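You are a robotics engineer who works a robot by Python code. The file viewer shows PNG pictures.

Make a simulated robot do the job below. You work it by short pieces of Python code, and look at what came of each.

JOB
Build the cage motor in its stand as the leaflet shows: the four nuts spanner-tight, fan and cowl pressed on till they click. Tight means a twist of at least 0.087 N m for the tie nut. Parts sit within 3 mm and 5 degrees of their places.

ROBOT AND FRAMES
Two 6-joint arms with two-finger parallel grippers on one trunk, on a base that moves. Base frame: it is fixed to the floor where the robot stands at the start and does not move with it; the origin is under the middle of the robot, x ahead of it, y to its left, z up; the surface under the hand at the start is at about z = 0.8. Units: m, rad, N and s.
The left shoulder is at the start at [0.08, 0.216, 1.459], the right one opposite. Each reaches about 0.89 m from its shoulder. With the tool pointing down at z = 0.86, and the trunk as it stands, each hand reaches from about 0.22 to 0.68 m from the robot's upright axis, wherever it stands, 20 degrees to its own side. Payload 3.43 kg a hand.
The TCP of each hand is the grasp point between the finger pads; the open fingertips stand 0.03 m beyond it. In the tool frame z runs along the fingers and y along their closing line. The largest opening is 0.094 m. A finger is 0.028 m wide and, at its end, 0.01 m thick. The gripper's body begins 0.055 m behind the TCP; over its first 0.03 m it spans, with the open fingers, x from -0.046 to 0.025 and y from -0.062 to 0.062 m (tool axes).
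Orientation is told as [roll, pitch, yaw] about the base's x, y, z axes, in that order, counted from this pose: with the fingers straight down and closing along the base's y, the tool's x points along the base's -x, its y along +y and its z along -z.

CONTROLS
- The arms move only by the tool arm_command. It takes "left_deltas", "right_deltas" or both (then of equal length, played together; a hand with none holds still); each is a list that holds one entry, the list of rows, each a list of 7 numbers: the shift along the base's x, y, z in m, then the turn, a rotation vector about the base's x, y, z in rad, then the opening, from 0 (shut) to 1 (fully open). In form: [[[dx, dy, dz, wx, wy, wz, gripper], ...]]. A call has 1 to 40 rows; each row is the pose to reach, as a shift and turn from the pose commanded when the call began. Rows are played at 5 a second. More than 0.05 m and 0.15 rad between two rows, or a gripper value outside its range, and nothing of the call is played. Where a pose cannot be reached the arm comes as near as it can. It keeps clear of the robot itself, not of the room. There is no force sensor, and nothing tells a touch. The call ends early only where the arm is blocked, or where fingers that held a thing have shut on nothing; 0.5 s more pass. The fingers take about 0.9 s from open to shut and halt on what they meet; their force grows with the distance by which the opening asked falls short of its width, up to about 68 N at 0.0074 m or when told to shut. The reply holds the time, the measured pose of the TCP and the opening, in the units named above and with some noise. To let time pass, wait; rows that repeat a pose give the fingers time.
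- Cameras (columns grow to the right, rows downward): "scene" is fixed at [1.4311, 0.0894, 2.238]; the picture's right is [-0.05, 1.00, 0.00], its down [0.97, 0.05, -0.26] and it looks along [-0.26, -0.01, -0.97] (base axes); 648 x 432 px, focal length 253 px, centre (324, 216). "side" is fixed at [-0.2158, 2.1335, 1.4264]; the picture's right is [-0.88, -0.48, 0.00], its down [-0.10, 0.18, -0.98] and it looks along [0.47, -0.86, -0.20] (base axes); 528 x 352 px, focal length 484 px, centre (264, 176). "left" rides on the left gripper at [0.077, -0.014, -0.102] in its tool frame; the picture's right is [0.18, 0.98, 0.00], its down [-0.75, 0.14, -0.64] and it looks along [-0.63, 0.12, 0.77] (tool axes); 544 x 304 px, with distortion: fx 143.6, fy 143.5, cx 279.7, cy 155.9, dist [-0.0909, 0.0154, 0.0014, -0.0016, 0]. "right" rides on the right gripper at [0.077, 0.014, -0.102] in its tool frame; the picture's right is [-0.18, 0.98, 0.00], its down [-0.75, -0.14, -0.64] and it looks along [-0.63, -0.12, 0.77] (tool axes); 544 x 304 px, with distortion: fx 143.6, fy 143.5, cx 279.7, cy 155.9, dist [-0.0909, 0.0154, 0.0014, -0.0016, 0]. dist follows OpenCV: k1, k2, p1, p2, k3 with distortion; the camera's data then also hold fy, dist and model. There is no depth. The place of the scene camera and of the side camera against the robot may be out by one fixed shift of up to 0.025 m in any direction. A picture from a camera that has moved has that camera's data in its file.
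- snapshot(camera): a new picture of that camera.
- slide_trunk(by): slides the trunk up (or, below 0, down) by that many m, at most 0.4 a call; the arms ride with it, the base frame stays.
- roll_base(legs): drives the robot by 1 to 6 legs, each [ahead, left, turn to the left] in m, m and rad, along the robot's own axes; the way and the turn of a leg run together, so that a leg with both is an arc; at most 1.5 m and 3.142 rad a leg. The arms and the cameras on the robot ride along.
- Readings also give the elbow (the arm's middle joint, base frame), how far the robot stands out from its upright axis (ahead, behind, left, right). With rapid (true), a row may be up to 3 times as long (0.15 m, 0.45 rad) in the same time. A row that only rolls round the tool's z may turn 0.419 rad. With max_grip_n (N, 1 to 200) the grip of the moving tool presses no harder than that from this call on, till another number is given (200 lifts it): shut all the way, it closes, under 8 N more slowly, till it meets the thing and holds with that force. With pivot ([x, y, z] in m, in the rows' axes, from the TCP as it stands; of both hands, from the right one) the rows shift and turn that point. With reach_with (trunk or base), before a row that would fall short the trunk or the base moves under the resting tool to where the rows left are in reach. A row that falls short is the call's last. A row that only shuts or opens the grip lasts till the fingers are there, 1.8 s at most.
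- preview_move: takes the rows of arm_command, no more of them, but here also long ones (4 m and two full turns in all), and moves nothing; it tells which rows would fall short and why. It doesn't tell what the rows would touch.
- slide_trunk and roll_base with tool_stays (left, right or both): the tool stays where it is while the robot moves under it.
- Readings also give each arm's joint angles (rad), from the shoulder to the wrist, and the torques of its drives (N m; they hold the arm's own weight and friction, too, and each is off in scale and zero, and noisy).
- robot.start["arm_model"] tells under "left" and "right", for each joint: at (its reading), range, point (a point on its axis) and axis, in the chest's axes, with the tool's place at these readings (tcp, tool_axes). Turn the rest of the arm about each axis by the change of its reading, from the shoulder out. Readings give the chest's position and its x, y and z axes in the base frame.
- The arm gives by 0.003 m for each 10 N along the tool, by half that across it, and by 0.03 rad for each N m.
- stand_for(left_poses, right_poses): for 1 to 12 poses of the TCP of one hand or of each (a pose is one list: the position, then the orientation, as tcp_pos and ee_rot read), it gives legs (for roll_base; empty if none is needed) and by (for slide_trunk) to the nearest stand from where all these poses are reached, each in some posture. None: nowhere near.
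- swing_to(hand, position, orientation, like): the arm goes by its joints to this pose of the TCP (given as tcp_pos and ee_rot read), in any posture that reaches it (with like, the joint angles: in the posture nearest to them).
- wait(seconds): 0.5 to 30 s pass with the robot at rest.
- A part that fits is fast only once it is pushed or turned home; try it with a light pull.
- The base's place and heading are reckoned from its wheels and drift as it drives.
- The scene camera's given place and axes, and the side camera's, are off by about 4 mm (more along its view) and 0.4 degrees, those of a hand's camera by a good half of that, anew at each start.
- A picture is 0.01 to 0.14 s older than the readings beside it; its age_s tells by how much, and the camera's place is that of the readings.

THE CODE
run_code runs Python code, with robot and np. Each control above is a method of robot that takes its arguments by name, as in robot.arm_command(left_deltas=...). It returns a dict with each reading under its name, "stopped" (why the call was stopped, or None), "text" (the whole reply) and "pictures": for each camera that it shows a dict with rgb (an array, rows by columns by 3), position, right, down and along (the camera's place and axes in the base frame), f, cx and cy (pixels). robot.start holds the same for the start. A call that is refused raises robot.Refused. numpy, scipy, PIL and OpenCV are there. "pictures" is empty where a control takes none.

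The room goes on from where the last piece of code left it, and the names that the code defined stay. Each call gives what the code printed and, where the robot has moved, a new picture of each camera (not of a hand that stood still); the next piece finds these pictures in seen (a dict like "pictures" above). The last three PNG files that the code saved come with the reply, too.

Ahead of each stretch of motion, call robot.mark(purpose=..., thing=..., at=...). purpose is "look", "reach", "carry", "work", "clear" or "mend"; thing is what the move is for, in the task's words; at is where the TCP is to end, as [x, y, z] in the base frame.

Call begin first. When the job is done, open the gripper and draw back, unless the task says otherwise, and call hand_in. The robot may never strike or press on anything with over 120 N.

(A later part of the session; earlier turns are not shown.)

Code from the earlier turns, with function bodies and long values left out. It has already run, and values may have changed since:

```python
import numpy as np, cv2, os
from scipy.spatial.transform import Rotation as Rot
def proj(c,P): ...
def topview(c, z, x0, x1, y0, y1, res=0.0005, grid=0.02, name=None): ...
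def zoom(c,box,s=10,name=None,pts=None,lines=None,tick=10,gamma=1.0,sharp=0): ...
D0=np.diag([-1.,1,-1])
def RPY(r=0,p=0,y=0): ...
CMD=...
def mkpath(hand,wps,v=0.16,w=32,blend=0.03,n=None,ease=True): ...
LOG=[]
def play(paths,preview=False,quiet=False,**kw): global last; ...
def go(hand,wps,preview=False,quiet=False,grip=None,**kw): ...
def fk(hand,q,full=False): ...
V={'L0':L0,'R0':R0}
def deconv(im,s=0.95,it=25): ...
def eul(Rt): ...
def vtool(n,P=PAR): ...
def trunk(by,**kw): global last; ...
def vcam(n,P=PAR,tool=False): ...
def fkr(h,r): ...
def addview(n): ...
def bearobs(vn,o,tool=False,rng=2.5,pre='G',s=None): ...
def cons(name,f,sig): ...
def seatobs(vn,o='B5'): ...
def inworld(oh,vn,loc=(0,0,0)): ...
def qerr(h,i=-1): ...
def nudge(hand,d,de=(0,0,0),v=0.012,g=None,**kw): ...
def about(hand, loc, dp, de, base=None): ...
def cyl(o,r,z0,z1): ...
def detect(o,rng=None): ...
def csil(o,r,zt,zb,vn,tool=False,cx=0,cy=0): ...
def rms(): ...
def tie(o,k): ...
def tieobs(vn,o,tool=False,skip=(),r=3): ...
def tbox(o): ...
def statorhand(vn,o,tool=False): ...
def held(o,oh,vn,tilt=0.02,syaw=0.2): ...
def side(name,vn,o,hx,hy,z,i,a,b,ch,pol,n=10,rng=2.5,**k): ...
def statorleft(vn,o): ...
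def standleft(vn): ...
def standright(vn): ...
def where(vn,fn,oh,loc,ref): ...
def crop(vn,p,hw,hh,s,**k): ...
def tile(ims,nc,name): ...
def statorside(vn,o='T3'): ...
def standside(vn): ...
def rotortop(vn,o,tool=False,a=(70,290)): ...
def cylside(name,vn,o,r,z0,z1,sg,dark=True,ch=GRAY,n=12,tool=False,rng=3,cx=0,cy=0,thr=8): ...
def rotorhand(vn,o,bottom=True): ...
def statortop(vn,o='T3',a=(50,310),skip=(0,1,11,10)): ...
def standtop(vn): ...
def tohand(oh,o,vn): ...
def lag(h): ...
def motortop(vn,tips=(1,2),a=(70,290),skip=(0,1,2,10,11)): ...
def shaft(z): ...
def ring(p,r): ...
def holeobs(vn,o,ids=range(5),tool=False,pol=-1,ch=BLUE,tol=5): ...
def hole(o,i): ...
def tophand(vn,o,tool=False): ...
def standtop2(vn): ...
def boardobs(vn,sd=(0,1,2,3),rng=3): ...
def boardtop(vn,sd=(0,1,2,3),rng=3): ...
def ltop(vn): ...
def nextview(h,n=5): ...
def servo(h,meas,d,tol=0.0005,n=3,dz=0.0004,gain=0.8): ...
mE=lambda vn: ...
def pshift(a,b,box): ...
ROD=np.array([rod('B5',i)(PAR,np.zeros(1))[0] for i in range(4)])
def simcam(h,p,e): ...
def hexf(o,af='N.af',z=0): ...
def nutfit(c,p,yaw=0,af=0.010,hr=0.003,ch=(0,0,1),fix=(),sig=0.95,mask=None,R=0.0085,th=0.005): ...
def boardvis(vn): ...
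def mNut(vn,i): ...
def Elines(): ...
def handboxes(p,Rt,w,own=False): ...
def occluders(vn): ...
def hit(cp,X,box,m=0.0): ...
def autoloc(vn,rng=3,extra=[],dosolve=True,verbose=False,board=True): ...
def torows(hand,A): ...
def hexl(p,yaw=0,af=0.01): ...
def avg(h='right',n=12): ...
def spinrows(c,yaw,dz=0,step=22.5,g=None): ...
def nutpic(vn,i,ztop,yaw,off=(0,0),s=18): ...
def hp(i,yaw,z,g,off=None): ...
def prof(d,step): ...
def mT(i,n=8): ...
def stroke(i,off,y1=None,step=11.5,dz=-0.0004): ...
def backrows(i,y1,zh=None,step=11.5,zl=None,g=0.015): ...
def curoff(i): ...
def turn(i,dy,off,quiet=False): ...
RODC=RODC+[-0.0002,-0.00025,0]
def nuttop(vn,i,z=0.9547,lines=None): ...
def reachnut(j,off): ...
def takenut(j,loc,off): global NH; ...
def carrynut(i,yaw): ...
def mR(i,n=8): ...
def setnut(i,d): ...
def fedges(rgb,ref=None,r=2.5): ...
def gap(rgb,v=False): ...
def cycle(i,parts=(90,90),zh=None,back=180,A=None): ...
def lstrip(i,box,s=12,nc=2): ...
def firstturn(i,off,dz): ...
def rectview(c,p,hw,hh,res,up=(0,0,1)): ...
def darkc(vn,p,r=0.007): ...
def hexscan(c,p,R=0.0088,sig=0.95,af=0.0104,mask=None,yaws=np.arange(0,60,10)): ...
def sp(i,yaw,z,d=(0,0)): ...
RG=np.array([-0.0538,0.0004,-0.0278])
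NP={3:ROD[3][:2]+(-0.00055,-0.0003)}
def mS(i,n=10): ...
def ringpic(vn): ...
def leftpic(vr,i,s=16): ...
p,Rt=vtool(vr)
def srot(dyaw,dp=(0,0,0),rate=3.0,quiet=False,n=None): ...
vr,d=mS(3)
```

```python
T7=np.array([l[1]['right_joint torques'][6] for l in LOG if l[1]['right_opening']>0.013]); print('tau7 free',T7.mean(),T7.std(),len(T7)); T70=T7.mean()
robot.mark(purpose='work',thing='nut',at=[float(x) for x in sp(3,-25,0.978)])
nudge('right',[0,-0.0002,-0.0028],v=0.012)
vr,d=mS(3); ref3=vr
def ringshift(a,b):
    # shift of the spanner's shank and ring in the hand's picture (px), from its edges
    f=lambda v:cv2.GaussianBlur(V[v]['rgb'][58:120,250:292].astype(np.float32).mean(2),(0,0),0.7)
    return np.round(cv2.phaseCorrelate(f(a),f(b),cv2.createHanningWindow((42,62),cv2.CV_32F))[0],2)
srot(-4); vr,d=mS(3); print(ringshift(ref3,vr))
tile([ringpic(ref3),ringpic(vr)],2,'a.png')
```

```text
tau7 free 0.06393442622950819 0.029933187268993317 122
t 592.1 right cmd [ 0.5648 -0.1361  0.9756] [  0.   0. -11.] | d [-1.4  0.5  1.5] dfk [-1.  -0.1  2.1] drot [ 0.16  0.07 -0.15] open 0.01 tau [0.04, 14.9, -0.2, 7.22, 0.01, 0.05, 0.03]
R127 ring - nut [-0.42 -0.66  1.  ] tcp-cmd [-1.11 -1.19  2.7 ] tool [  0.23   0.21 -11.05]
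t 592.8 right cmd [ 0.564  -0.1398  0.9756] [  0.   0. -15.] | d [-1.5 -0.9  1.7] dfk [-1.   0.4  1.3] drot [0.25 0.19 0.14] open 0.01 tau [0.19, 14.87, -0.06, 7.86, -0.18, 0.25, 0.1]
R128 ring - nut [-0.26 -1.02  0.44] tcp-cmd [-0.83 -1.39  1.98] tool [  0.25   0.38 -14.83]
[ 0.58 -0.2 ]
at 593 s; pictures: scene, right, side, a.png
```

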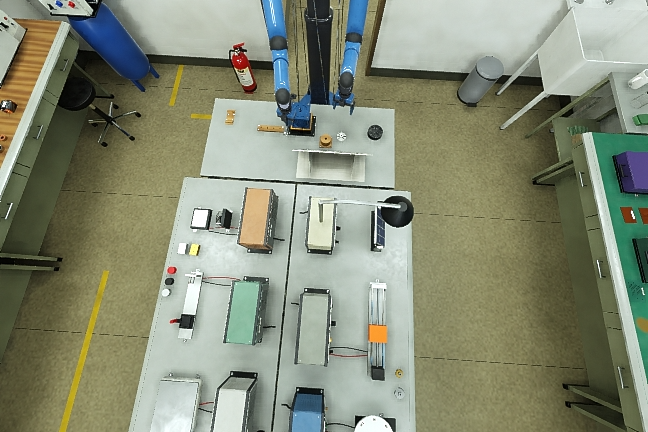

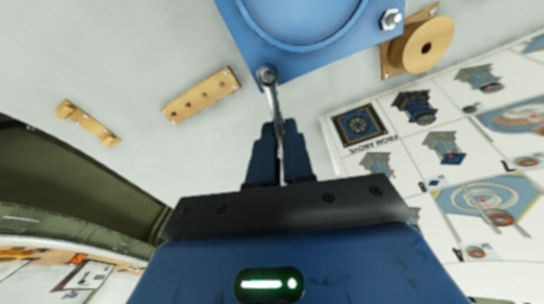

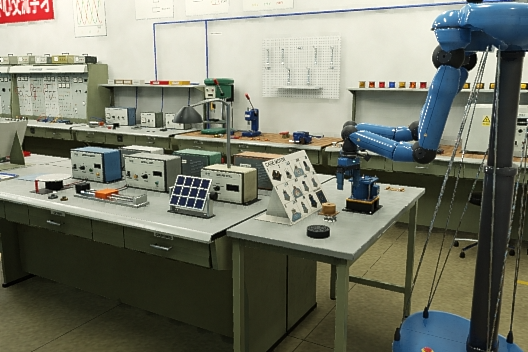

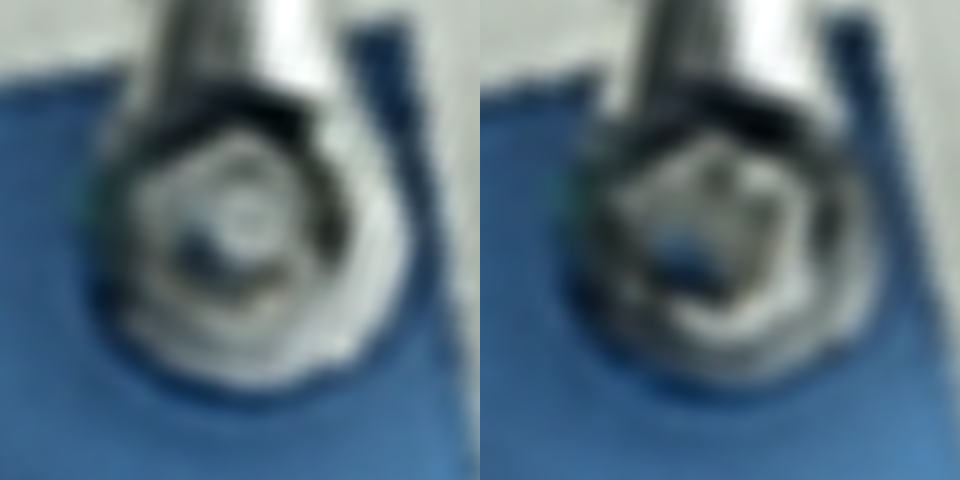

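```python
def jac(h,q,loc):
    q=np.array(q,float); p0,R0=fk(h,q); x0=p0+R0@D0@loc; J=np.zeros((6,7))
    for j in range(7):
        qq=q.copy(); qq[j]+=1e-5; p,R=fk(h,qq); J[:3,j]=(p+R@D0@loc-x0)/1e-5; J[3:,j]=Rot.from_matrix(R@R0.T).as_rotvec()/1e-5
    return J
def gfeat(q): return np.array([1,np.sin(q[1]),np.sin(q[1]+q[3]),np.cos(q[1]+q[3]),np.cos(q[6]),np.sin(q[6])])
GM={}
for h in ('right','left'):
    S_=[l[1] for k,l in enumerate(LOG) if k and (l[0][h]['g']>0.13) and np.abs(l[0][h]['p']-LOG[k-1][0][h]['p']).max()>1e-4]
    X=np.array([gfeat(r[h+'_joint angles']) for r in S_]); Y=np.array([r[h+'_joint torques'] for r in S_])
    W_=np.linalg.solve(X.T@X+np.diag([0,1e-3,1e-3,.05,.3,.3]),X.T@Y); GM[h]=(W_,np.maximum((Y-X@W_).std(0),0.03)); print(h,len(S_),GM[h][1].round(3))
def wrench(h,loc,r=None,sm=0.15):
    r=r or last; q=r[h+'_joint angles']; t=np.array(r[h+'_joint torques'])-gfeat(q)@GM[h][0]; A=jac(h,q,loc).T/GM[h][1][:,None]
    H=A.T@A+np.diag(1/np.array([50,50,50,sm,sm,2.])**2); return np.linalg.solve(H,A.T@(t/GM[h][1]))
for l in LOG[-6:]: print(wrench('right',RG,l[1]).round(2))
def tighten(target=0.24,step=3.0,maxturn=60,small=1.2):
    y0=CMD['right']['e'][2]; T=-wrench('right',RG)[5]
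    while T<target and y0-CMD['right']['e'][2]<maxturn:
        srot(-(step if T<0.10 else small),quiet=True); w=wrench('right',RG); T=-w[5]
        print('yaw %.1f twist %.3f F'%(CMD['right']['e'][2],T),w[:3].round(1),'tau7',last['right_joint torques'][6],'open',last['right_opening'])
        if np.linalg.norm(w[:3])>15: break
    return T
tighten(step=2.0,maxturn=14)
vr,d=mS(3); tile([ringpic(ref3),ringpic(vr)],2,'a.png')
```

```text
right 64 [0.255 0.751 0.08  0.594 0.047 0.104 0.03 ]
left 16 [0.336 0.36  0.138 0.291 0.063 0.112 0.038]
[0.36 0.3  1.17 0.03 0.02 0.02]
[ 0.46 -0.9   1.56  0.17  0.04  0.01]
[ 0.91  0.78 -5.37  0.18  0.01 -0.05]
[ 0.12  0.94  1.38 -0.11  0.    0.07]
[ 1.17 -0.26  0.95  0.05  0.01  0.03]
[ 1.94 -0.56  0.78 -0.02 -0.02 -0.04]
yaw -17.0 twist 0.057 F [1.3 0.4 1.3] tau7 0.16 open 0.01
yaw -19.0 twist 0.139 F [ 2.   0.2 -0.2] tau7 0.25 open 0.01
yaw -20.2 twist 0.514 F [ 1.3 -2.2 -0.1] tau7 0.49 open 0.01
R129 ring - nut [-0.28 -0.71  0.53] tcp-cmd [-0.88 -0.14  2.74] tool [ -0.02  -0.34 -19.22]
at 595 s; pictures: scene, right, side, a.png
```

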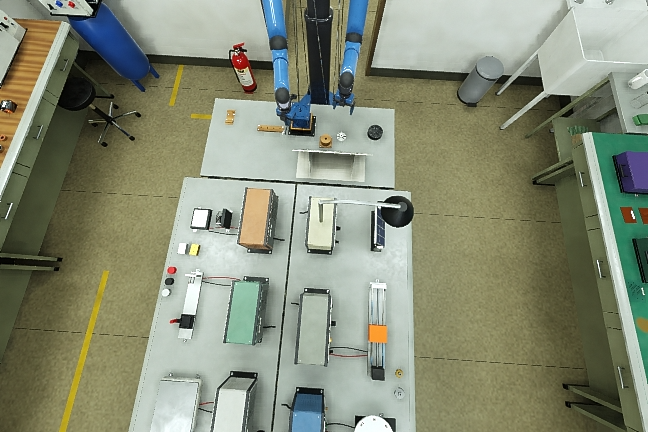

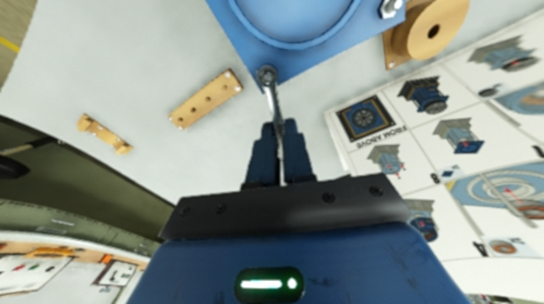

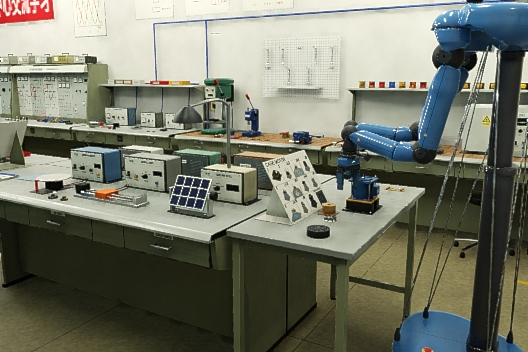

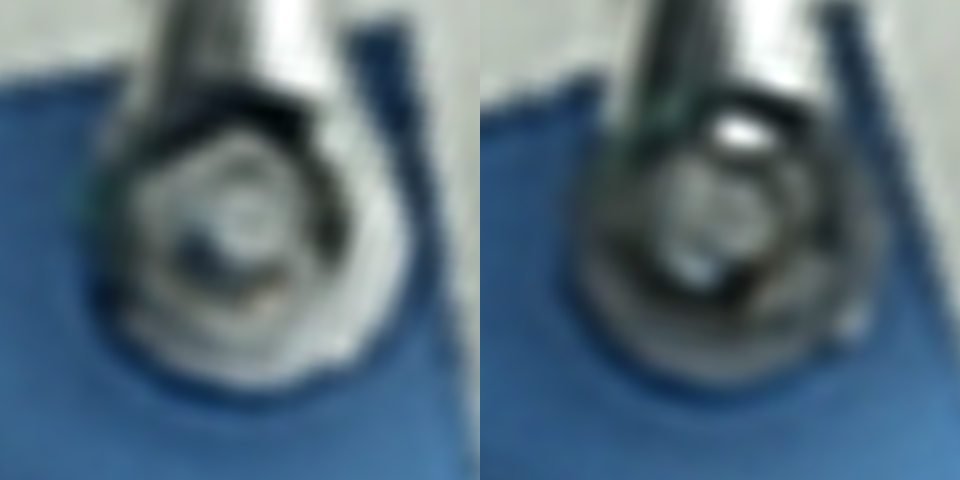

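```python
ims=[]
for vn in ['L85','L43','R56','R123','R129','R47']:
    c=vcam(vn); c['rgb']=deconv(c['rgb'],it=15); ims.append((255*(topview(c,0.816,0.495,0.575,0.132,0.212,res=0.0002,grid=0.01)[:400,:400]/255.)**1.5).astype(np.uint8))
tile(ims,3,'a.png')
ims=[]
for vn in ['R56','R123','R129','R47']:
    c=vcam(vn); c['rgb']=deconv(c['rgb'],it=15); ims.append((255*(rectview(c,(0.535,0.172,0.81),0.04,0.035,0.00016)/255.)**1.6).astype(np.uint8))
tile(ims,2,'b.png')
```

```text
at 595 s; pictures: a.png, b.png
```

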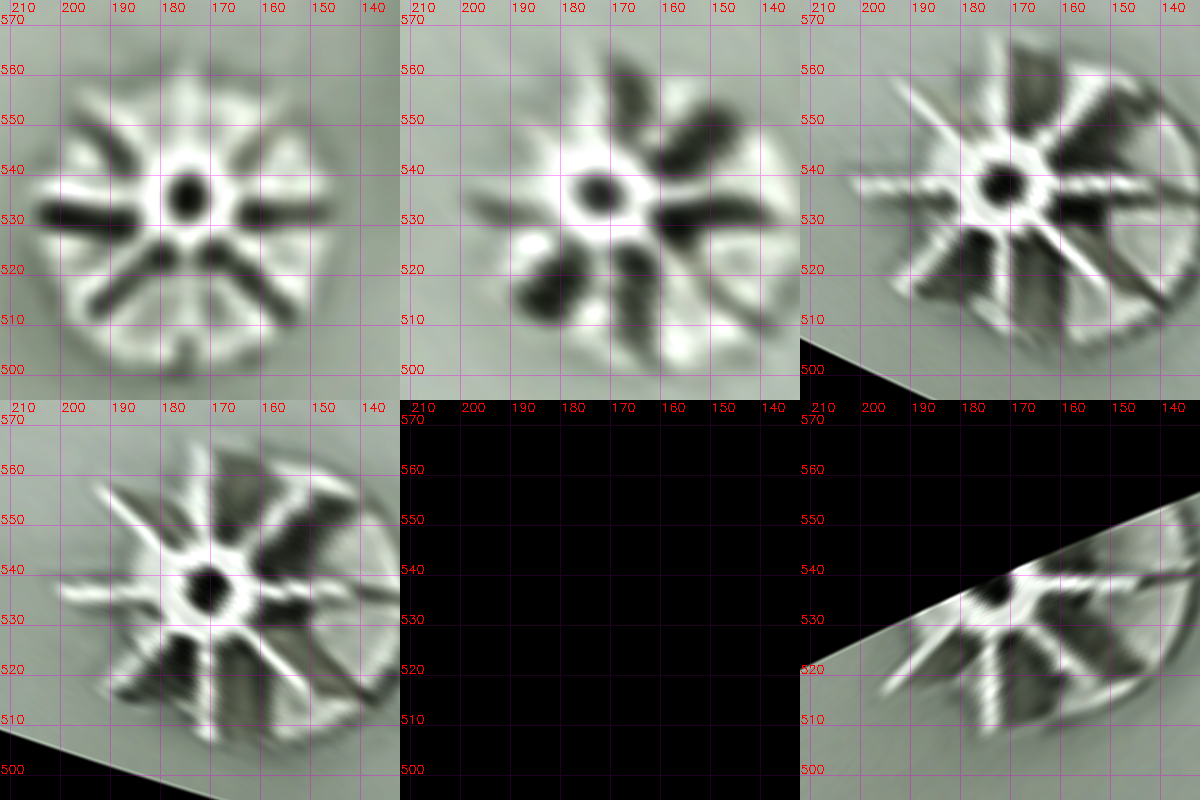

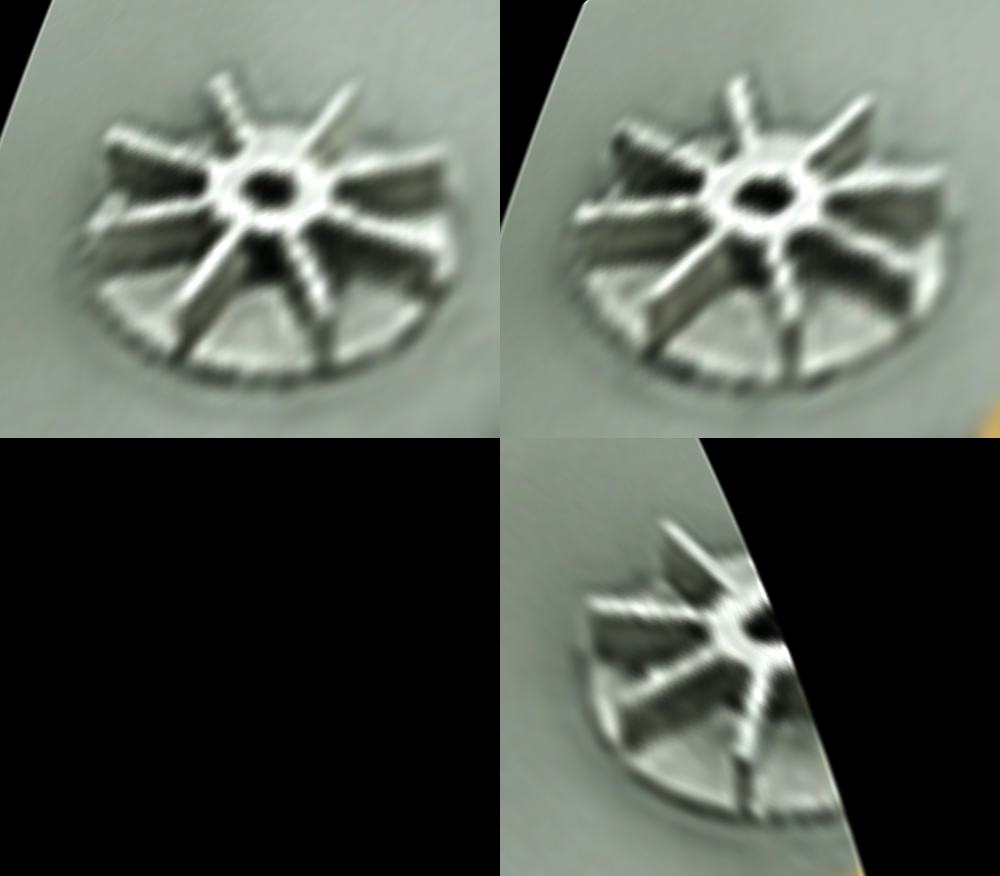

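```python
def offrows(back=2.8):
    c=dict(CMD['right']); A=[]
    for t,z in [(0.5,0),(1,0),(1,0.003),(1,0.009),(1,0.018)]:
        p,e=about('right',RG,np.array([0,0,z]),np.array([0,0,back*t]),c); A.append(np.r_[p,e,c['g']])
    return np.array(A)
def chain(h,A,wps,**kw):
    c=CMD[h]; CMD[h]=dict(p=A[-1,:3].copy(),e=A[-1,3:6].copy(),g=A[-1,6])
    try: B=mkpath(h,wps,**kw)
    finally: CMD[h]=c
    return np.vstack([A,B])
def ringway(A,i,yaw,d,zt=1.007,ze=0.9965):
    y0=A[-1,5]; r0=A[-1,:3]+RPY(*A[-1,3:6]).apply(RG); r1=RODC[i][:2]+d; W=[]
    for t,z in [(0.05,zt),(0.3,zt),(0.55,zt),(0.8,zt),(1,ze)]:
        y=y0+(yaw-y0)*t; r=r0[:2]+(r1-r0[:2])*t; W.append((np.r_[r-RPY(0,0,y).apply(RG)[:2],z],(0,0,y),None))
    return chain('right',A,W,v=0.12,w=38,blend=0.006)
A=ringway(offrows(),1,80,np.array([0.014,-0.012]))
B=mkpath('left',[((0.53,0.174,0.93),(0,0,-23.5),0.08),((0.536,0.174,0.862),(0,0,-23.5),0.076)],v=0.12)
print(len(A),len(B))
r=play({'right':A,'left':B},preview=True); assert 'every row' in r['text']
robot.mark(purpose='carry',thing='spanner',at=[float(x) for x in sp(1,80,0.978)])
play({'right':A,'left':B})
vr=nextview('right',24); autoloc(vr); hs=hexscan(vcam(vr),np.r_[ROD[1][:2],0.9547]); print(vr,np.round(hs,1))
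p,Rt=vtool(vr); print((p-CMD['right']['p'])*1000)
tile([nuttop(vr,1),ringpic(vr)],2,'a.png')
```

```text
21 10
21 every row is in reach
t 599.3 right cmd [0.4483 0.0057 0.9965] [ 0.  0. 80.] | d [-1.1  1.   1.3] dfk [-0.8  1.5  1.5] drot [-0.08 -0.19 -0.17] open 0.01 tau [-0.11, 11.93, -0.13, 6.94, 0.06, -0.26, 0.11]
t 599.3 left cmd [0.536 0.174 0.862] [  0.    0.  -23.5] | d [-0.5  0.3  1.3] dfk [0.5 0.4 1.4] drot [-0.02 -0.17 -0.22] open 0.076 tau [-0.04, 15.27, -0.69, 5.73, 0.1, -0.13, 0.1]
R130 [-0.3 -1.  20.5  6.2  7.4]
[ 0.0078 -1.2356  2.8263]
at 599 s; pictures: scene, right, left, side, a.png
```

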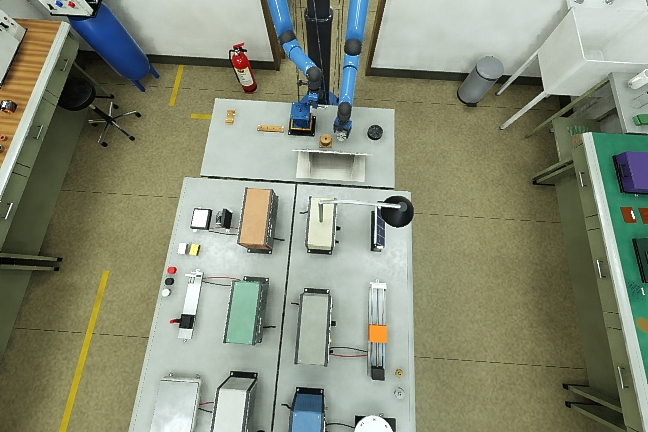

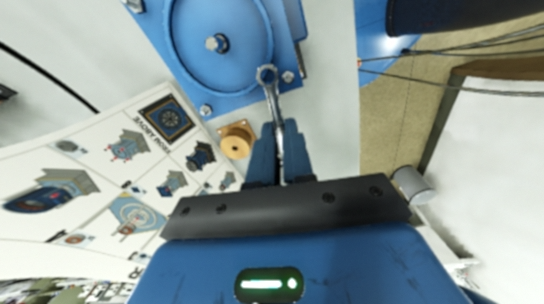

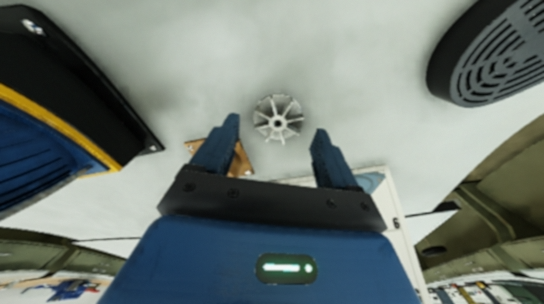

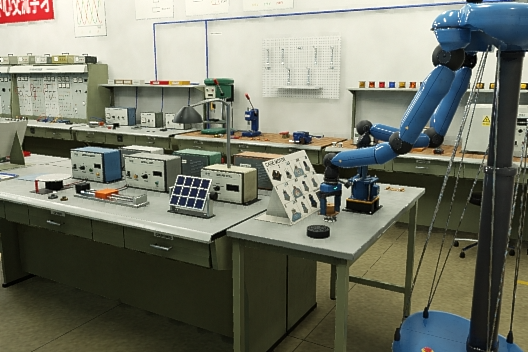

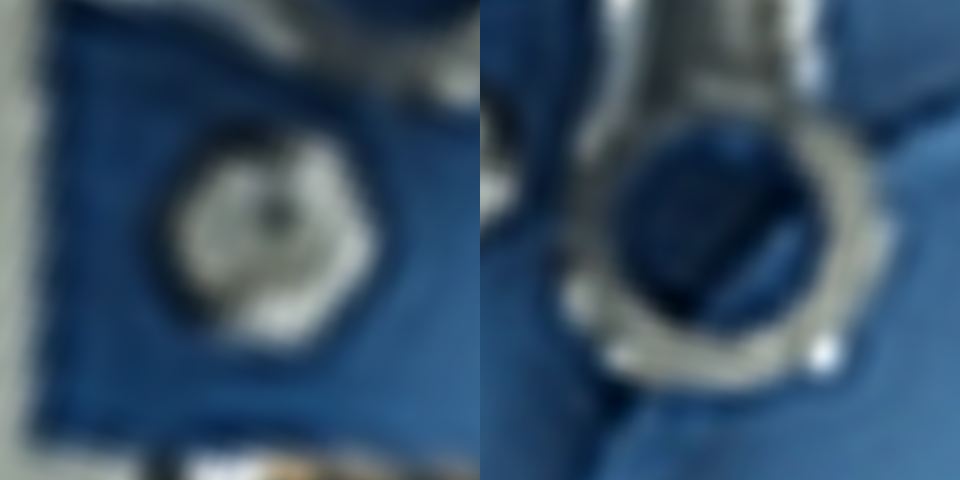

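```python
RG[:2]=(-0.0536,0.0); NP[1]=ROD[1][:2]+(-0.0003,-0.001)
def engage(i,yaw,dc):
    go('right',[(sp(i,yaw,0.9945,dc),(0,0,yaw),None),(sp(i,yaw,0.9825,dc),None,None)],v=0.04,blend=0.003)
    v1,d=mS(i)
    nudge('right',[-0.6*d[0],-0.6*d[1],-0.0042],v=0.012)
    vr,d=mS(i); w=wrench('right',RG); print('F',w.round(2))
    tile([ringpic(v1),ringpic(vr)],2,'a.png'); return vr,d,w
vr,d,w=engage(1,83,(0.0004,-0.0003))
```

```text
t 601.2 right cmd [0.4318 0.0176 0.9825] [ 0.  0. 83.] | d [-0.7  0.1  2. ] dfk [-0.5  0.4  1.7] drot [ 0.29 -0.16  0.06] open 0.01 tau [0.05, 11.17, -0.24, 7.05, 0.06, -0.16, 0.04]
R131 ring - nut [-0.4  -0.7   7.71] tcp-cmd [-0.35 -2.27  2.91] tool [-0.12 -0.21 83.12]
t 602.2 right cmd [0.4321 0.018  0.9783] [ 0.  0. 83.] | d [0.8 0.6 2.1] dfk [-0.5  0.4  1.5] drot [ 0.29 -0.16 -0.06] open 0.01 tau [0.47, 10.75, -0.29, 7.53, -0.07, -0.13, 0.0]
R132 ring - nut [-0.02 -0.1   3.6 ] tcp-cmd [-0.08 -2.09  2.98] tool [-0.1  -0.19 83.  ]
F [ 0.73 -0.74  0.93  0.14  0.08  0.04]
at 602 s; pictures: scene, right, side, a.png
```

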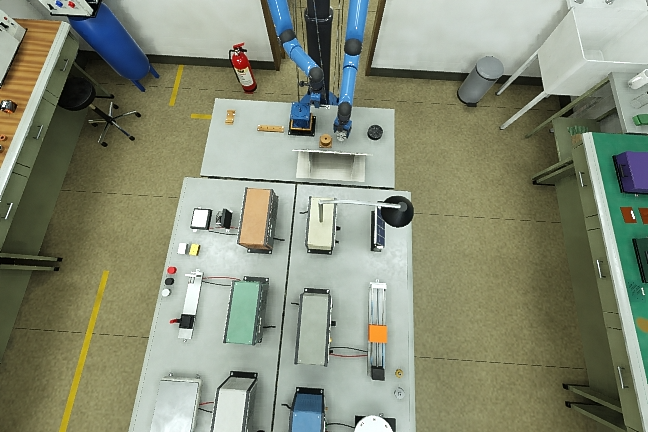

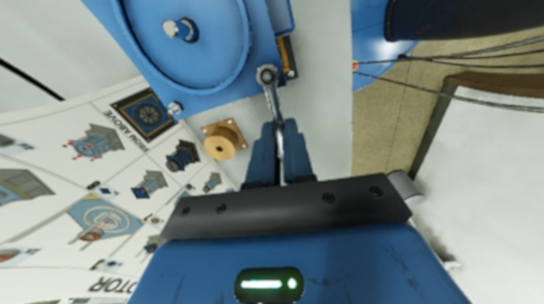

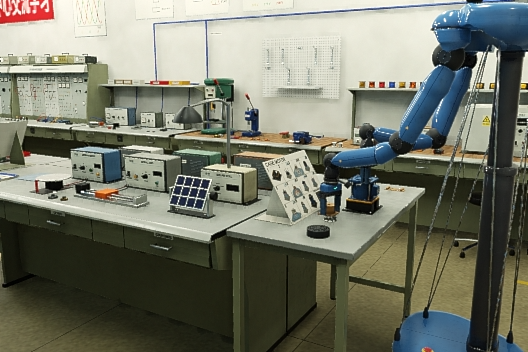

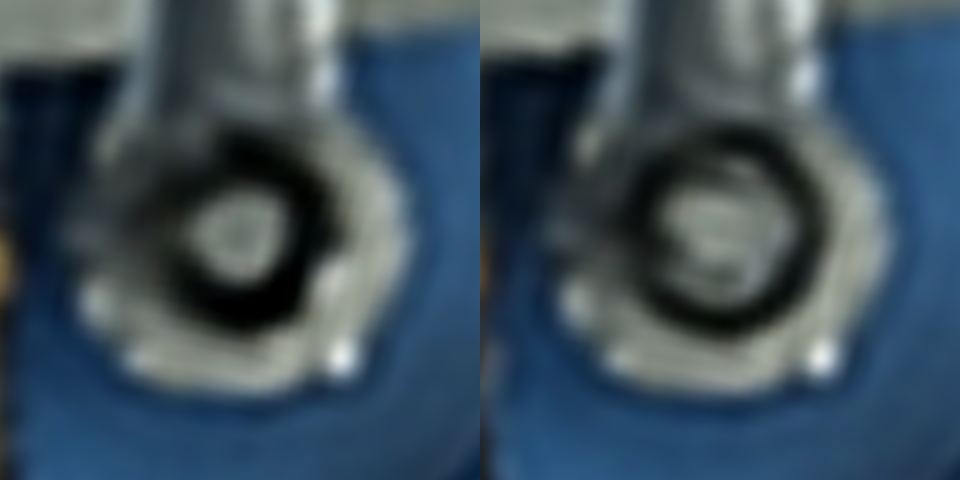

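```python
def seat_tighten(i,d):
    c=CMD['right']; robot.mark(purpose='work',thing='nut',at=[float(x) for x in sp(i,c['e'][2]-10,0.978)])
    nudge('right',[0,0,0.0006-d[2]],v=0.012)
    v1,d=mS(i); w=wrench('right',RG); print('F',w.round(2))
    if d[2]>0.0022: print('not down'); return v1,d,None
    srot(-2.5,quiet=True); print(wrench('right',RG).round(2))
    T=tighten(target=0.28,step=1.5,small=0.8,maxturn=25)
    vr,d=mS(i); tile([ringpic(v1),ringpic(vr)],2,'a.png'); return vr,d,T
vr,d,T=seat_tighten(1,d)
```

```text
t 603.1 right cmd [0.4321 0.018  0.9753] [ 0.  0. 83.] | d [-1.4 -0.3  2.1] dfk [-1.1  0.3  1.3] drot [-0.13 -0.05 -0.12] open 0.01 tau [-0.47, 10.65, -0.32, 6.32, -0.01, -0.12, 0.06]
R133 ring - nut [ 0.03 -0.24  1.2 ] tcp-cmd [ 0.08 -2.04  3.19] tool [-0.1   0.23 82.9 ]
F [-0.05  0.38 -0.22 -0.09 -0.04  0.03]
[-0.39 -1.06  0.07 -0.06 -0.02 -0.01]
yaw 79.0 twist 0.036 F [ 1.  -2.3 -0.8] tau7 0.04 open 0.01
yaw 77.5 twist 0.002 F [ 0.2 -2.1  0.1] tau7 0.05 open 0.01
yaw 76.0 twist 0.060 F [ 2.  -2.8 -2.3] tau7 0.0 open 0.01
yaw 74.5 twist 0.148 F [ 1.8 -3.1 -2.1] tau7 0.09 open 0.01
yaw 73.7 twist 0.207 F [-0.9 -2.4  0.3] tau7 0.3 open 0.01
yaw 72.9 twist 0.239 F [ 0.5 -2.9  0.6] tau7 0.25 open 0.01
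yaw 72.1 twist 0.232 F [ 0.1 -0.1 -1.1] tau7 0.31 open 0.01
yaw 71.3 twist 0.216 F [ 0.3 -4.2 -1.8] tau7 0.21 open 0.01
yaw 70.5 twist 0.205 F [-0.1 -0.1  0.5] tau7 0.29 open 0.01
yaw 69.7 twist 0.186 F [ 0.1 -2.2  2.5] tau7 0.22 open 0.01
yaw 68.9 twist 0.243 F [ 2.6 -2.   0.5] tau7 0.15 open 0.01
yaw 68.1 twist 0.182 F [ 0.8 -1.6  0.9] tau7 0.19 open 0.01
yaw 67.3 twist 0.331 F [ 1.6 -2.  -0.4] tau7 0.29 open 0.01
R134 ring - nut [-0.09 -0.18  1.26] tcp-cmd [-0.29 -2.05  3.55] tool [ 0.08 -0.09 67.55]
at 613 s; pictures: scene, right, side, a.png
```

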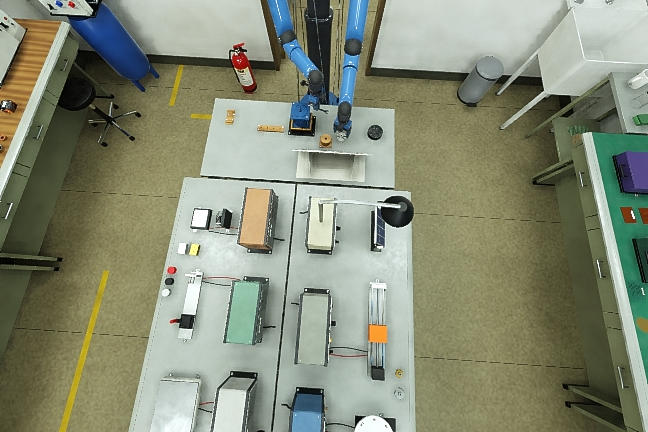

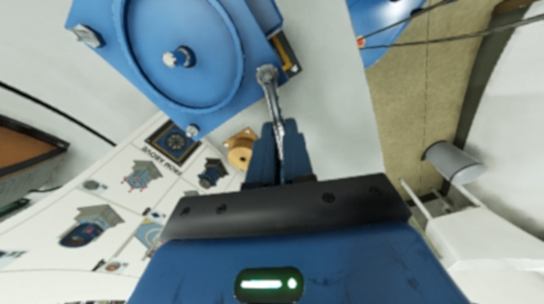

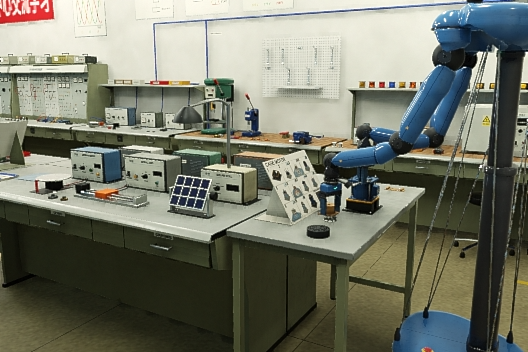

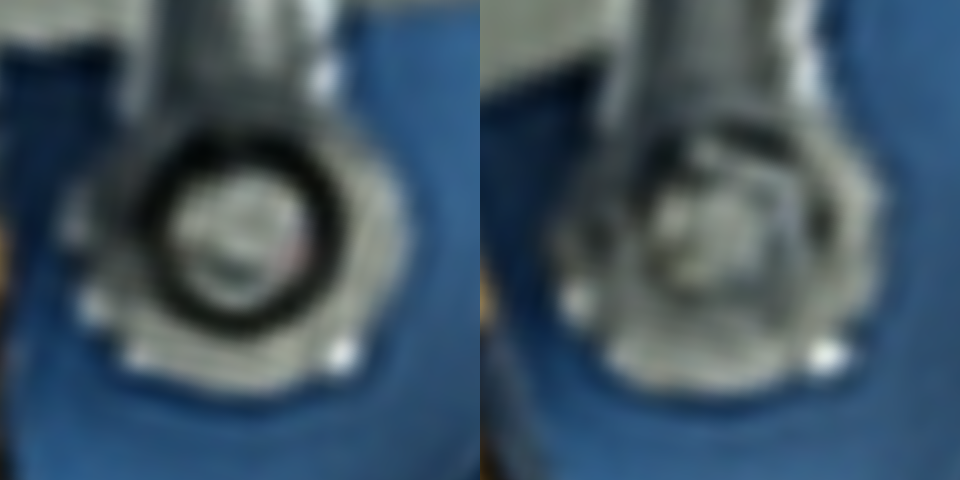

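```python
T=tighten(target=0.40,step=1.5,small=1.0,maxturn=12)
vr,d=mS(1)
```

```text
yaw 66.3 twist 0.173 F [ 0.3 -2.3 -0.6] tau7 0.19 open 0.01
yaw 65.3 twist 0.346 F [ 1.9 -1.9 -2. ] tau7 0.29 open 0.01
yaw 64.3 twist 0.290 F [ 1.4 -0.1  0.6] tau7 0.3 open 0.01
yaw 63.3 twist 0.313 F [2.6 0.2 0.2] tau7 0.27 open 0.01
yaw 62.3 twist 0.350 F [ 2.3 -0.8  0.3] tau7 0.3 open 0.01
yaw 61.3 twist 0.351 F [ 1.9 -1.5  0.8] tau7 0.3 open 0.01
yaw 60.3 twist 0.345 F [ 1.2 -1.6  0.2] tau7 0.33 open 0.01
yaw 59.3 twist 0.381 F [ 1.2 -1.6 -2.4] tau7 0.36 open 0.01
yaw 58.3 twist 0.391 F [ 1.2 -0.9  0.6] tau7 0.39 open 0.01
yaw 57.3 twist 0.412 F [ 2.1 -0.1 -1.4] tau7 0.39 open 0.01
R135 ring - nut [0.08 0.67 1.77] tcp-cmd [-0.27 -1.09  4.11] tool [ 0.29 -0.15 57.85]
at 619 s; pictures: scene, right, side
```

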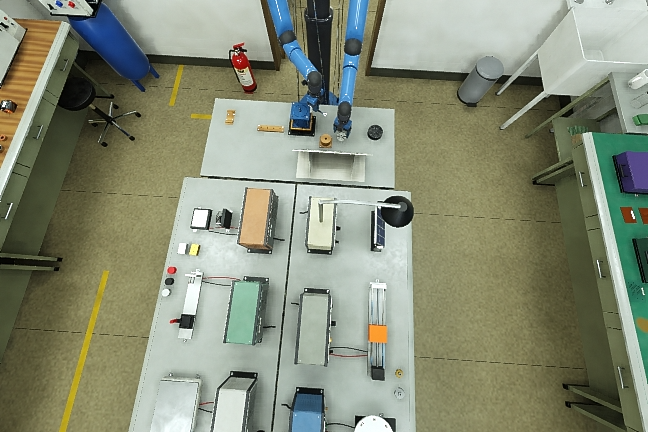

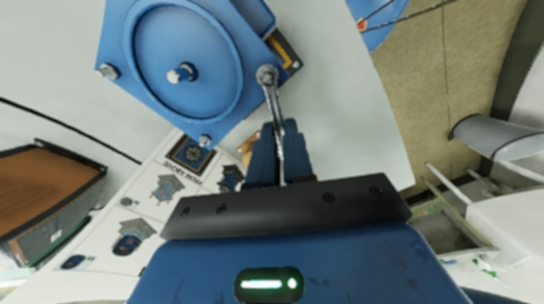

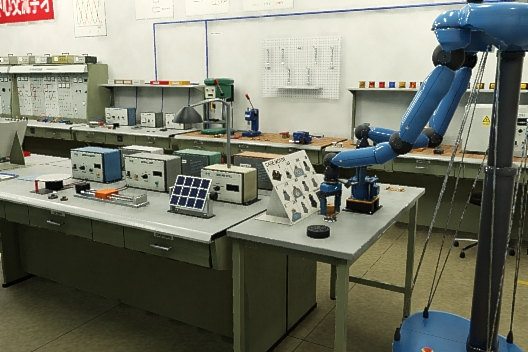

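```python
def sweep(dyaw,step=7.5,dz=0):
    c=dict(CMD['right']); A=[]
    for t in prof(dyaw,step):
        p,e=about('right',RG,np.array([0,0,dz*t]),np.array([0,0,dyaw*t]),c); A.append(np.r_[p,e,c['g']])
    play({'right':np.array(A)},quiet=True); w=wrench('right',RG)
    print('yaw %.1f twist %.3f F'%(CMD['right']['e'][2],-w[5]),w[:3].round(1),'tau7',last['right_joint torques'][6],'open',last['right_opening']); return -w[5]
robot.mark(purpose='work',thing='nut',at=[float(x) for x in sp(1,62,0.978)])
T=sweep(46,dz=-0.0004); v1,d=mS(1)
T=sweep(-40); vr,d=mS(1); tile([ringpic(v1),ringpic(vr)],2,'a.png')
```

```text
yaw 103.3 twist -0.218 F [ 2.9 -2.9 -2.1] tau7 -0.25 open 0.01
R136 ring - nut [0.21 2.94 0.47] tcp-cmd [0.48 1.1  3.06] tool [  0.06   0.01 103.03]
yaw 63.3 twist 0.305 F [ 1.3 -2.2 -0.3] tau7 0.27 open 0.01
R137 ring - nut [0.12 0.13 1.11] tcp-cmd [-0.1  -1.72  3.81] tool [ 0.26 -0.11 63.68]
at 623 s; pictures: scene, right, side, a.png
```

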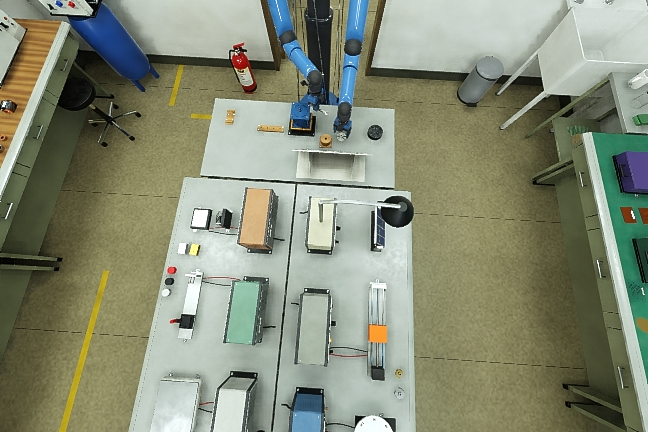

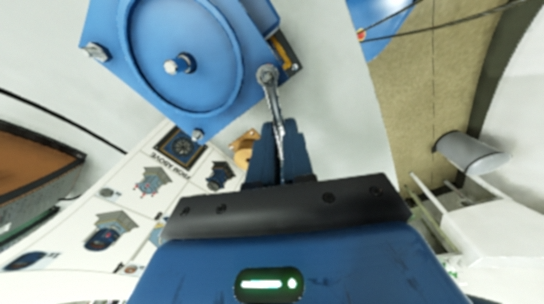

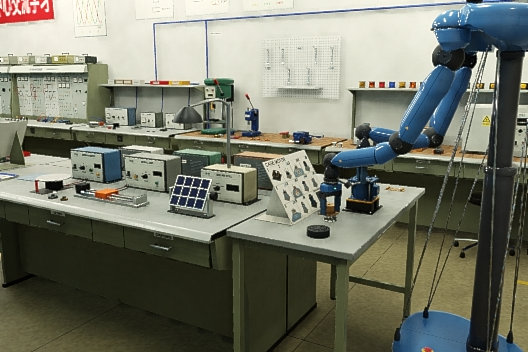

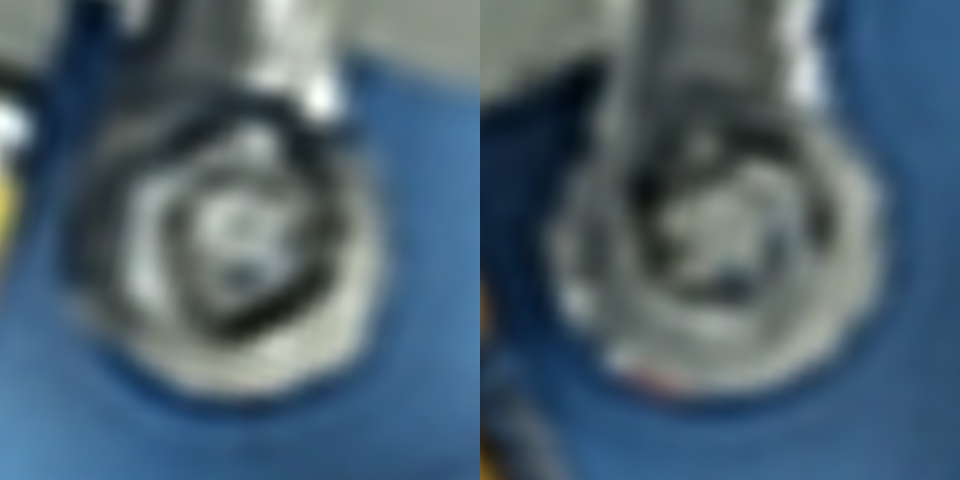

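```python
T=sweep(62)
while abs(T)>0.08 and CMD['right']['e'][2]<180: T=sweep(20)
v1,d=mS(1); tile([ringpic(v1)],1,'a.png')
```

```text
yaw 125.3 twist -0.069 F [ 3.1 -0.2 -4.9] tau7 -0.11 open 0.01
R138 ring - nut [-1.06  0.36  1.14] tcp-cmd [-0.77 -1.08  3.32] tool [  0.32   0.45 124.93]
at 625 s; pictures: scene, right, side, a.png
```

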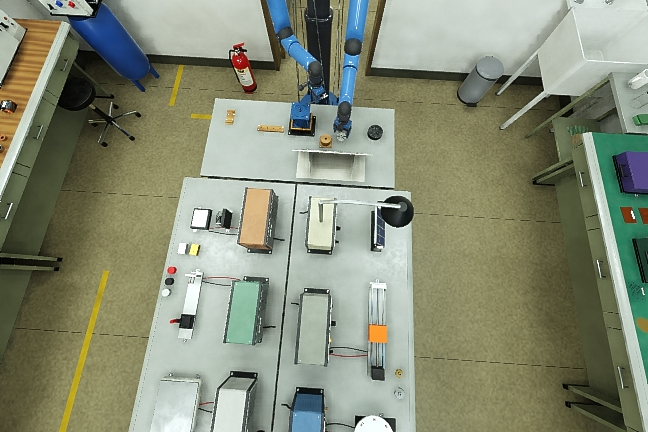

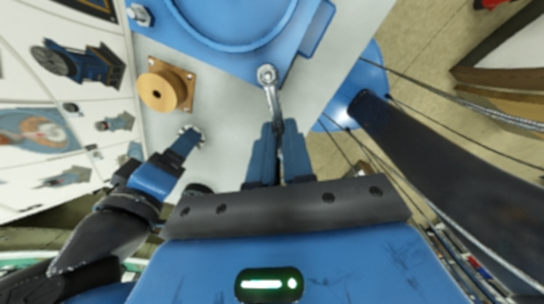

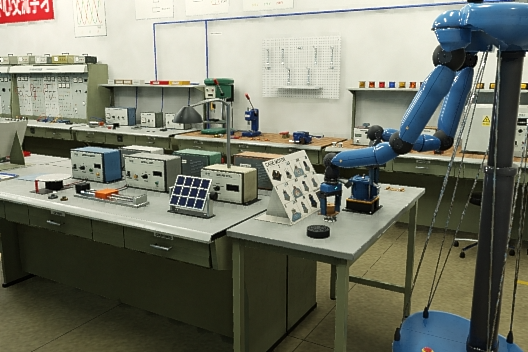

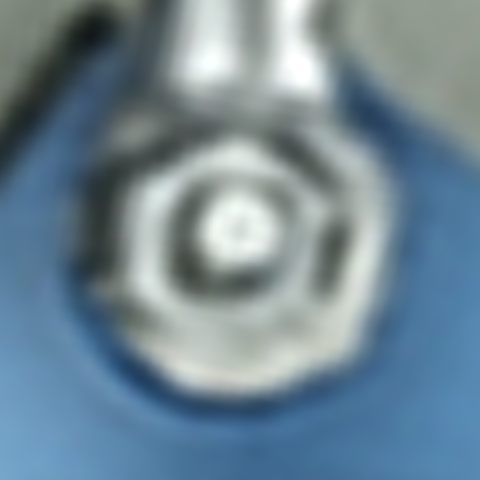

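```python
T=sweep(12); T=sweep(61-CMD['right']['e'][2]); vr,d=mS(1); tile([ringpic(vr)],1,'a.png')
```

```text
yaw 137.3 twist -0.112 F [ 3.9 -2.3 -4.1] tau7 -0.08 open 0.01
yaw 61.0 twist 0.302 F [ 0.6  0.3 -1.4] tau7 0.36 open 0.01
R139 ring - nut [0.19 0.49 1.13] tcp-cmd [-0.04 -1.29  3.75] tool [ 0.27 -0.02 61.42]
at 629 s; pictures: scene, right, side, a.png
```

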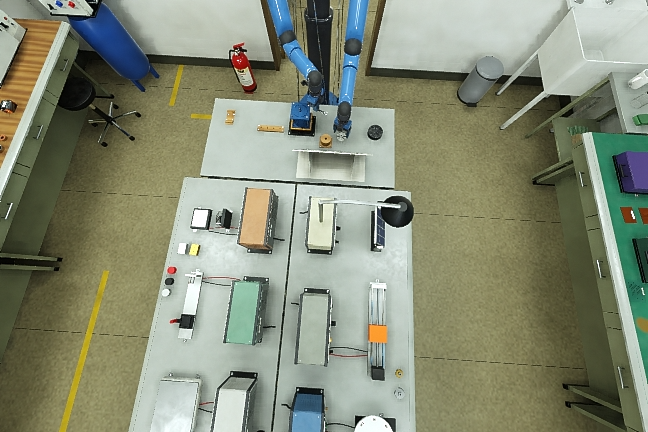

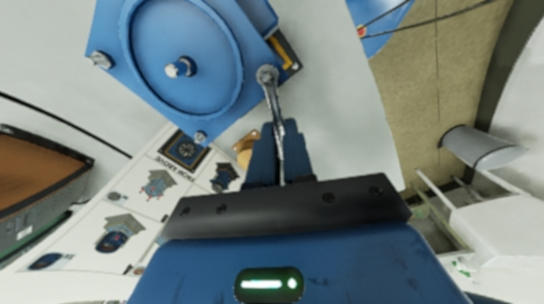

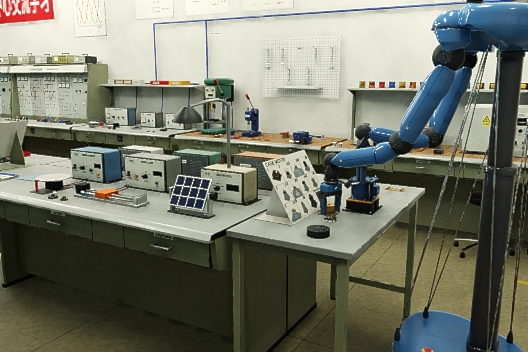

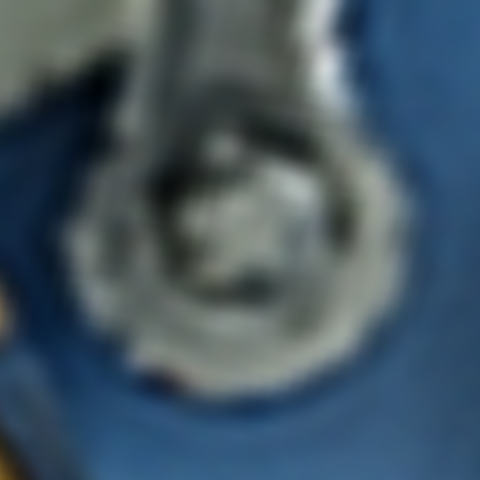

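```python
T=sweep(-5)
A=ringway(offrows(5),0,8,np.array([-0.018,-0.002]),zt=1.0)
r=play({'right':A},preview=True); assert 'every row' in r['text']
robot.mark(purpose='carry',thing='spanner',at=[float(x) for x in sp(0,8,0.978)])
play({'right':A})
vr=nextview('right',24); autoloc(vr); hs=hexscan(vcam(vr),np.r_[ROD[0][:2],0.9547]); print(vr,np.round(hs,1))
for v in ['R130','R131','R134','R135','R137','R138','R139']: print(v,np.round(hexscan(vcam(v),np.r_[ROD[0][:2],0.9547],yaws=(0,20,40)) or 0,1))
p,Rt=vtool(vr); print((p-CMD['right']['p'])*1000)
tile([nuttop(vr,0),ringpic(vr),nuttop('R138',0),nuttop('R136',0)],2,'a.png')
```

```text
yaw 56.0 twist 0.326 F [ 0.3 -0.1 -0.2] tau7 0.39 open 0.01
15 every row is in reach
t 633.3 right cmd [ 0.5475 -0.0315  0.9965] [0. 0. 8.] | d [-0.7 -0.6  3.6] dfk [ 0.5 -1.1  3.5] drot [ 0.08  0.1  -0.07] open 0.01 tau [-0.5, 14.79, -0.15, 7.56, -0.03, -0.15, 0.01]
R140 [ 0.3 -1.6  2.3 30.7 32.5]
R130 [ 0.2 -1.7 16.1  8.3  9.7]
R131 [ 0.  -1.5 11.3 11.7 12.7]
R134 [ 0.1 -1.6 12.3 11.  12.2]
R135 [ 0.6 -1.  11.   9.6 10.4]
R137 [-0.2 -1.1 13.6 10.8 11.8]
R138 0
R139 [ 0.  -1.1  8.6  9.6 10.5]
[ 0.1249 -1.5273  4.4265]
at 633 s; pictures: scene, right, side, a.png
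```

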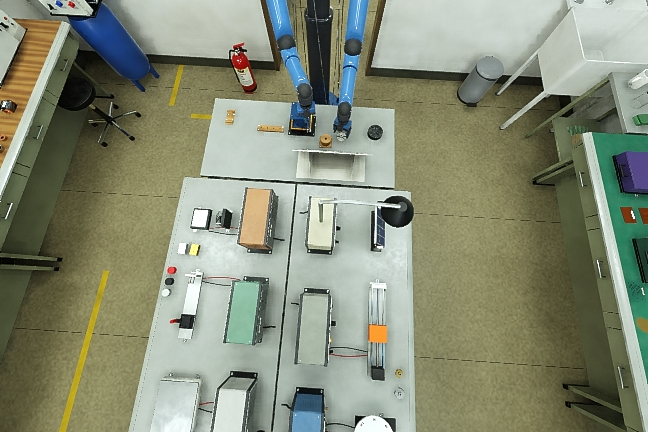

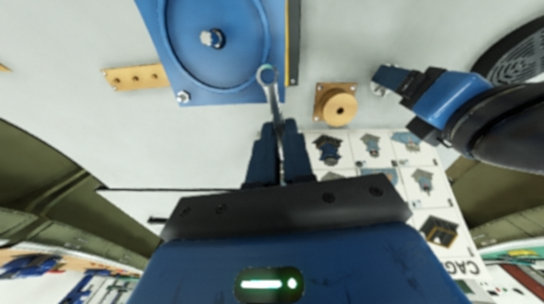

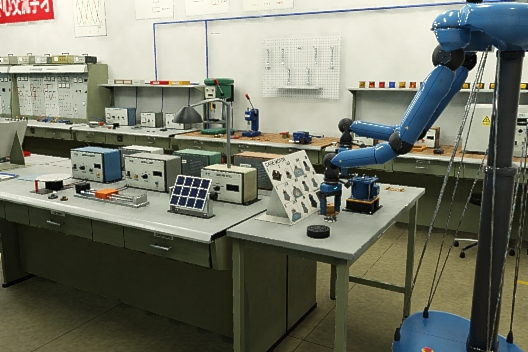

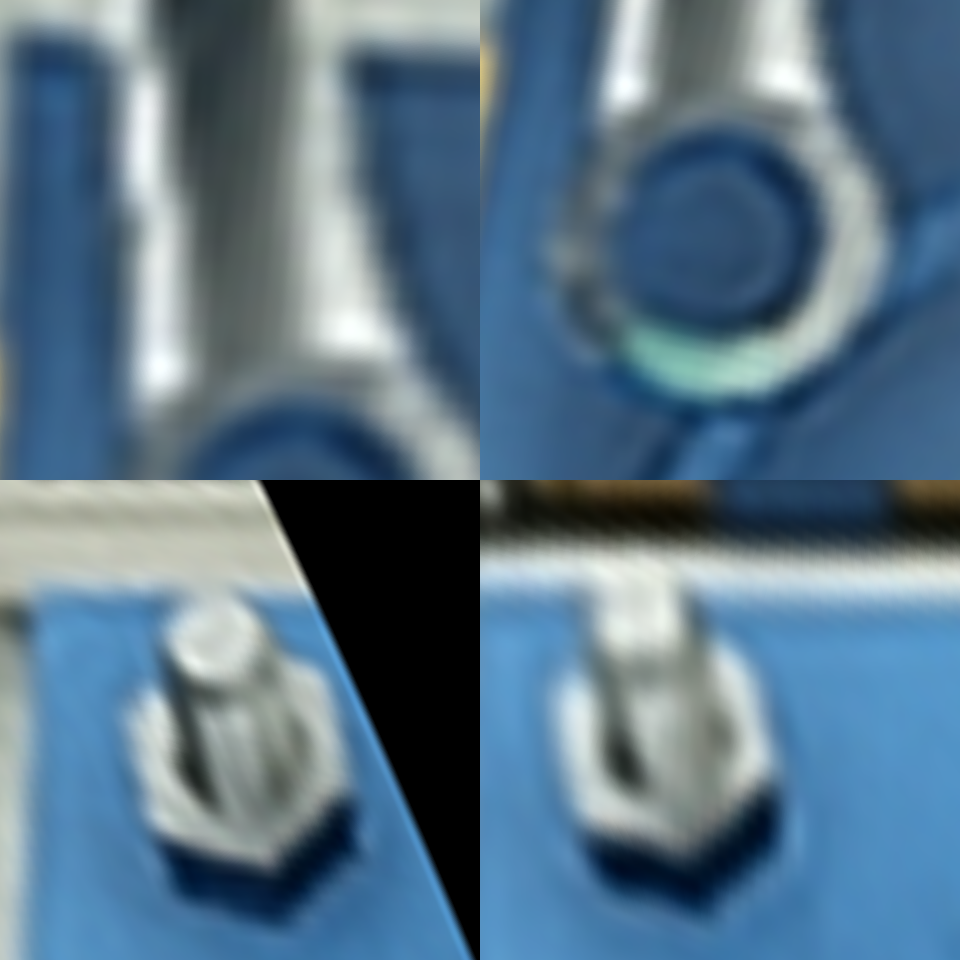

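```python
NP[0]=ROD[0][:2]+(0.0,-0.0012)
vr,d,w=engage(0,11,(0.0010,-0.0005))
```

```text
t 635.0 right cmd [ 0.566  -0.0273  0.9825] [ 0.  0. 11.] | d [-1.3 -1.   0.9] dfk [ 1.2 -2.   1.6] drot [-0.05 -0.2   0.05] open 0.01 tau [-0.14, 16.14, -0.31, 7.14, 0.04, -0.13, 0.09]
R141 ring - nut [ 0.4  -0.2   7.18] tcp-cmd [ 0.58 -1.78  2.36] tool [ 0.19 -0.2  11.22]
t 636.2 right cmd [ 0.5658 -0.0272  0.9783] [ 0.  0. 11.] | d [ 1.1 -1.   0.3] dfk [ 0.9 -1.2  1.7] drot [-0.05 -0.21  0.11] open 0.01 tau [-0.04, 16.65, -0.03, 7.08, 0.05, -0.09, 0.04]
R142 ring - nut [-0.13  0.29  2.92] tcp-cmd [ 0.3  -1.44  2.3 ] tool [ 0.21 -0.19 11.2 ]
F [0.8  0.11 1.49 0.04 0.03 0.02]
at 636 s; pictures: scene, right, side, a.png
```

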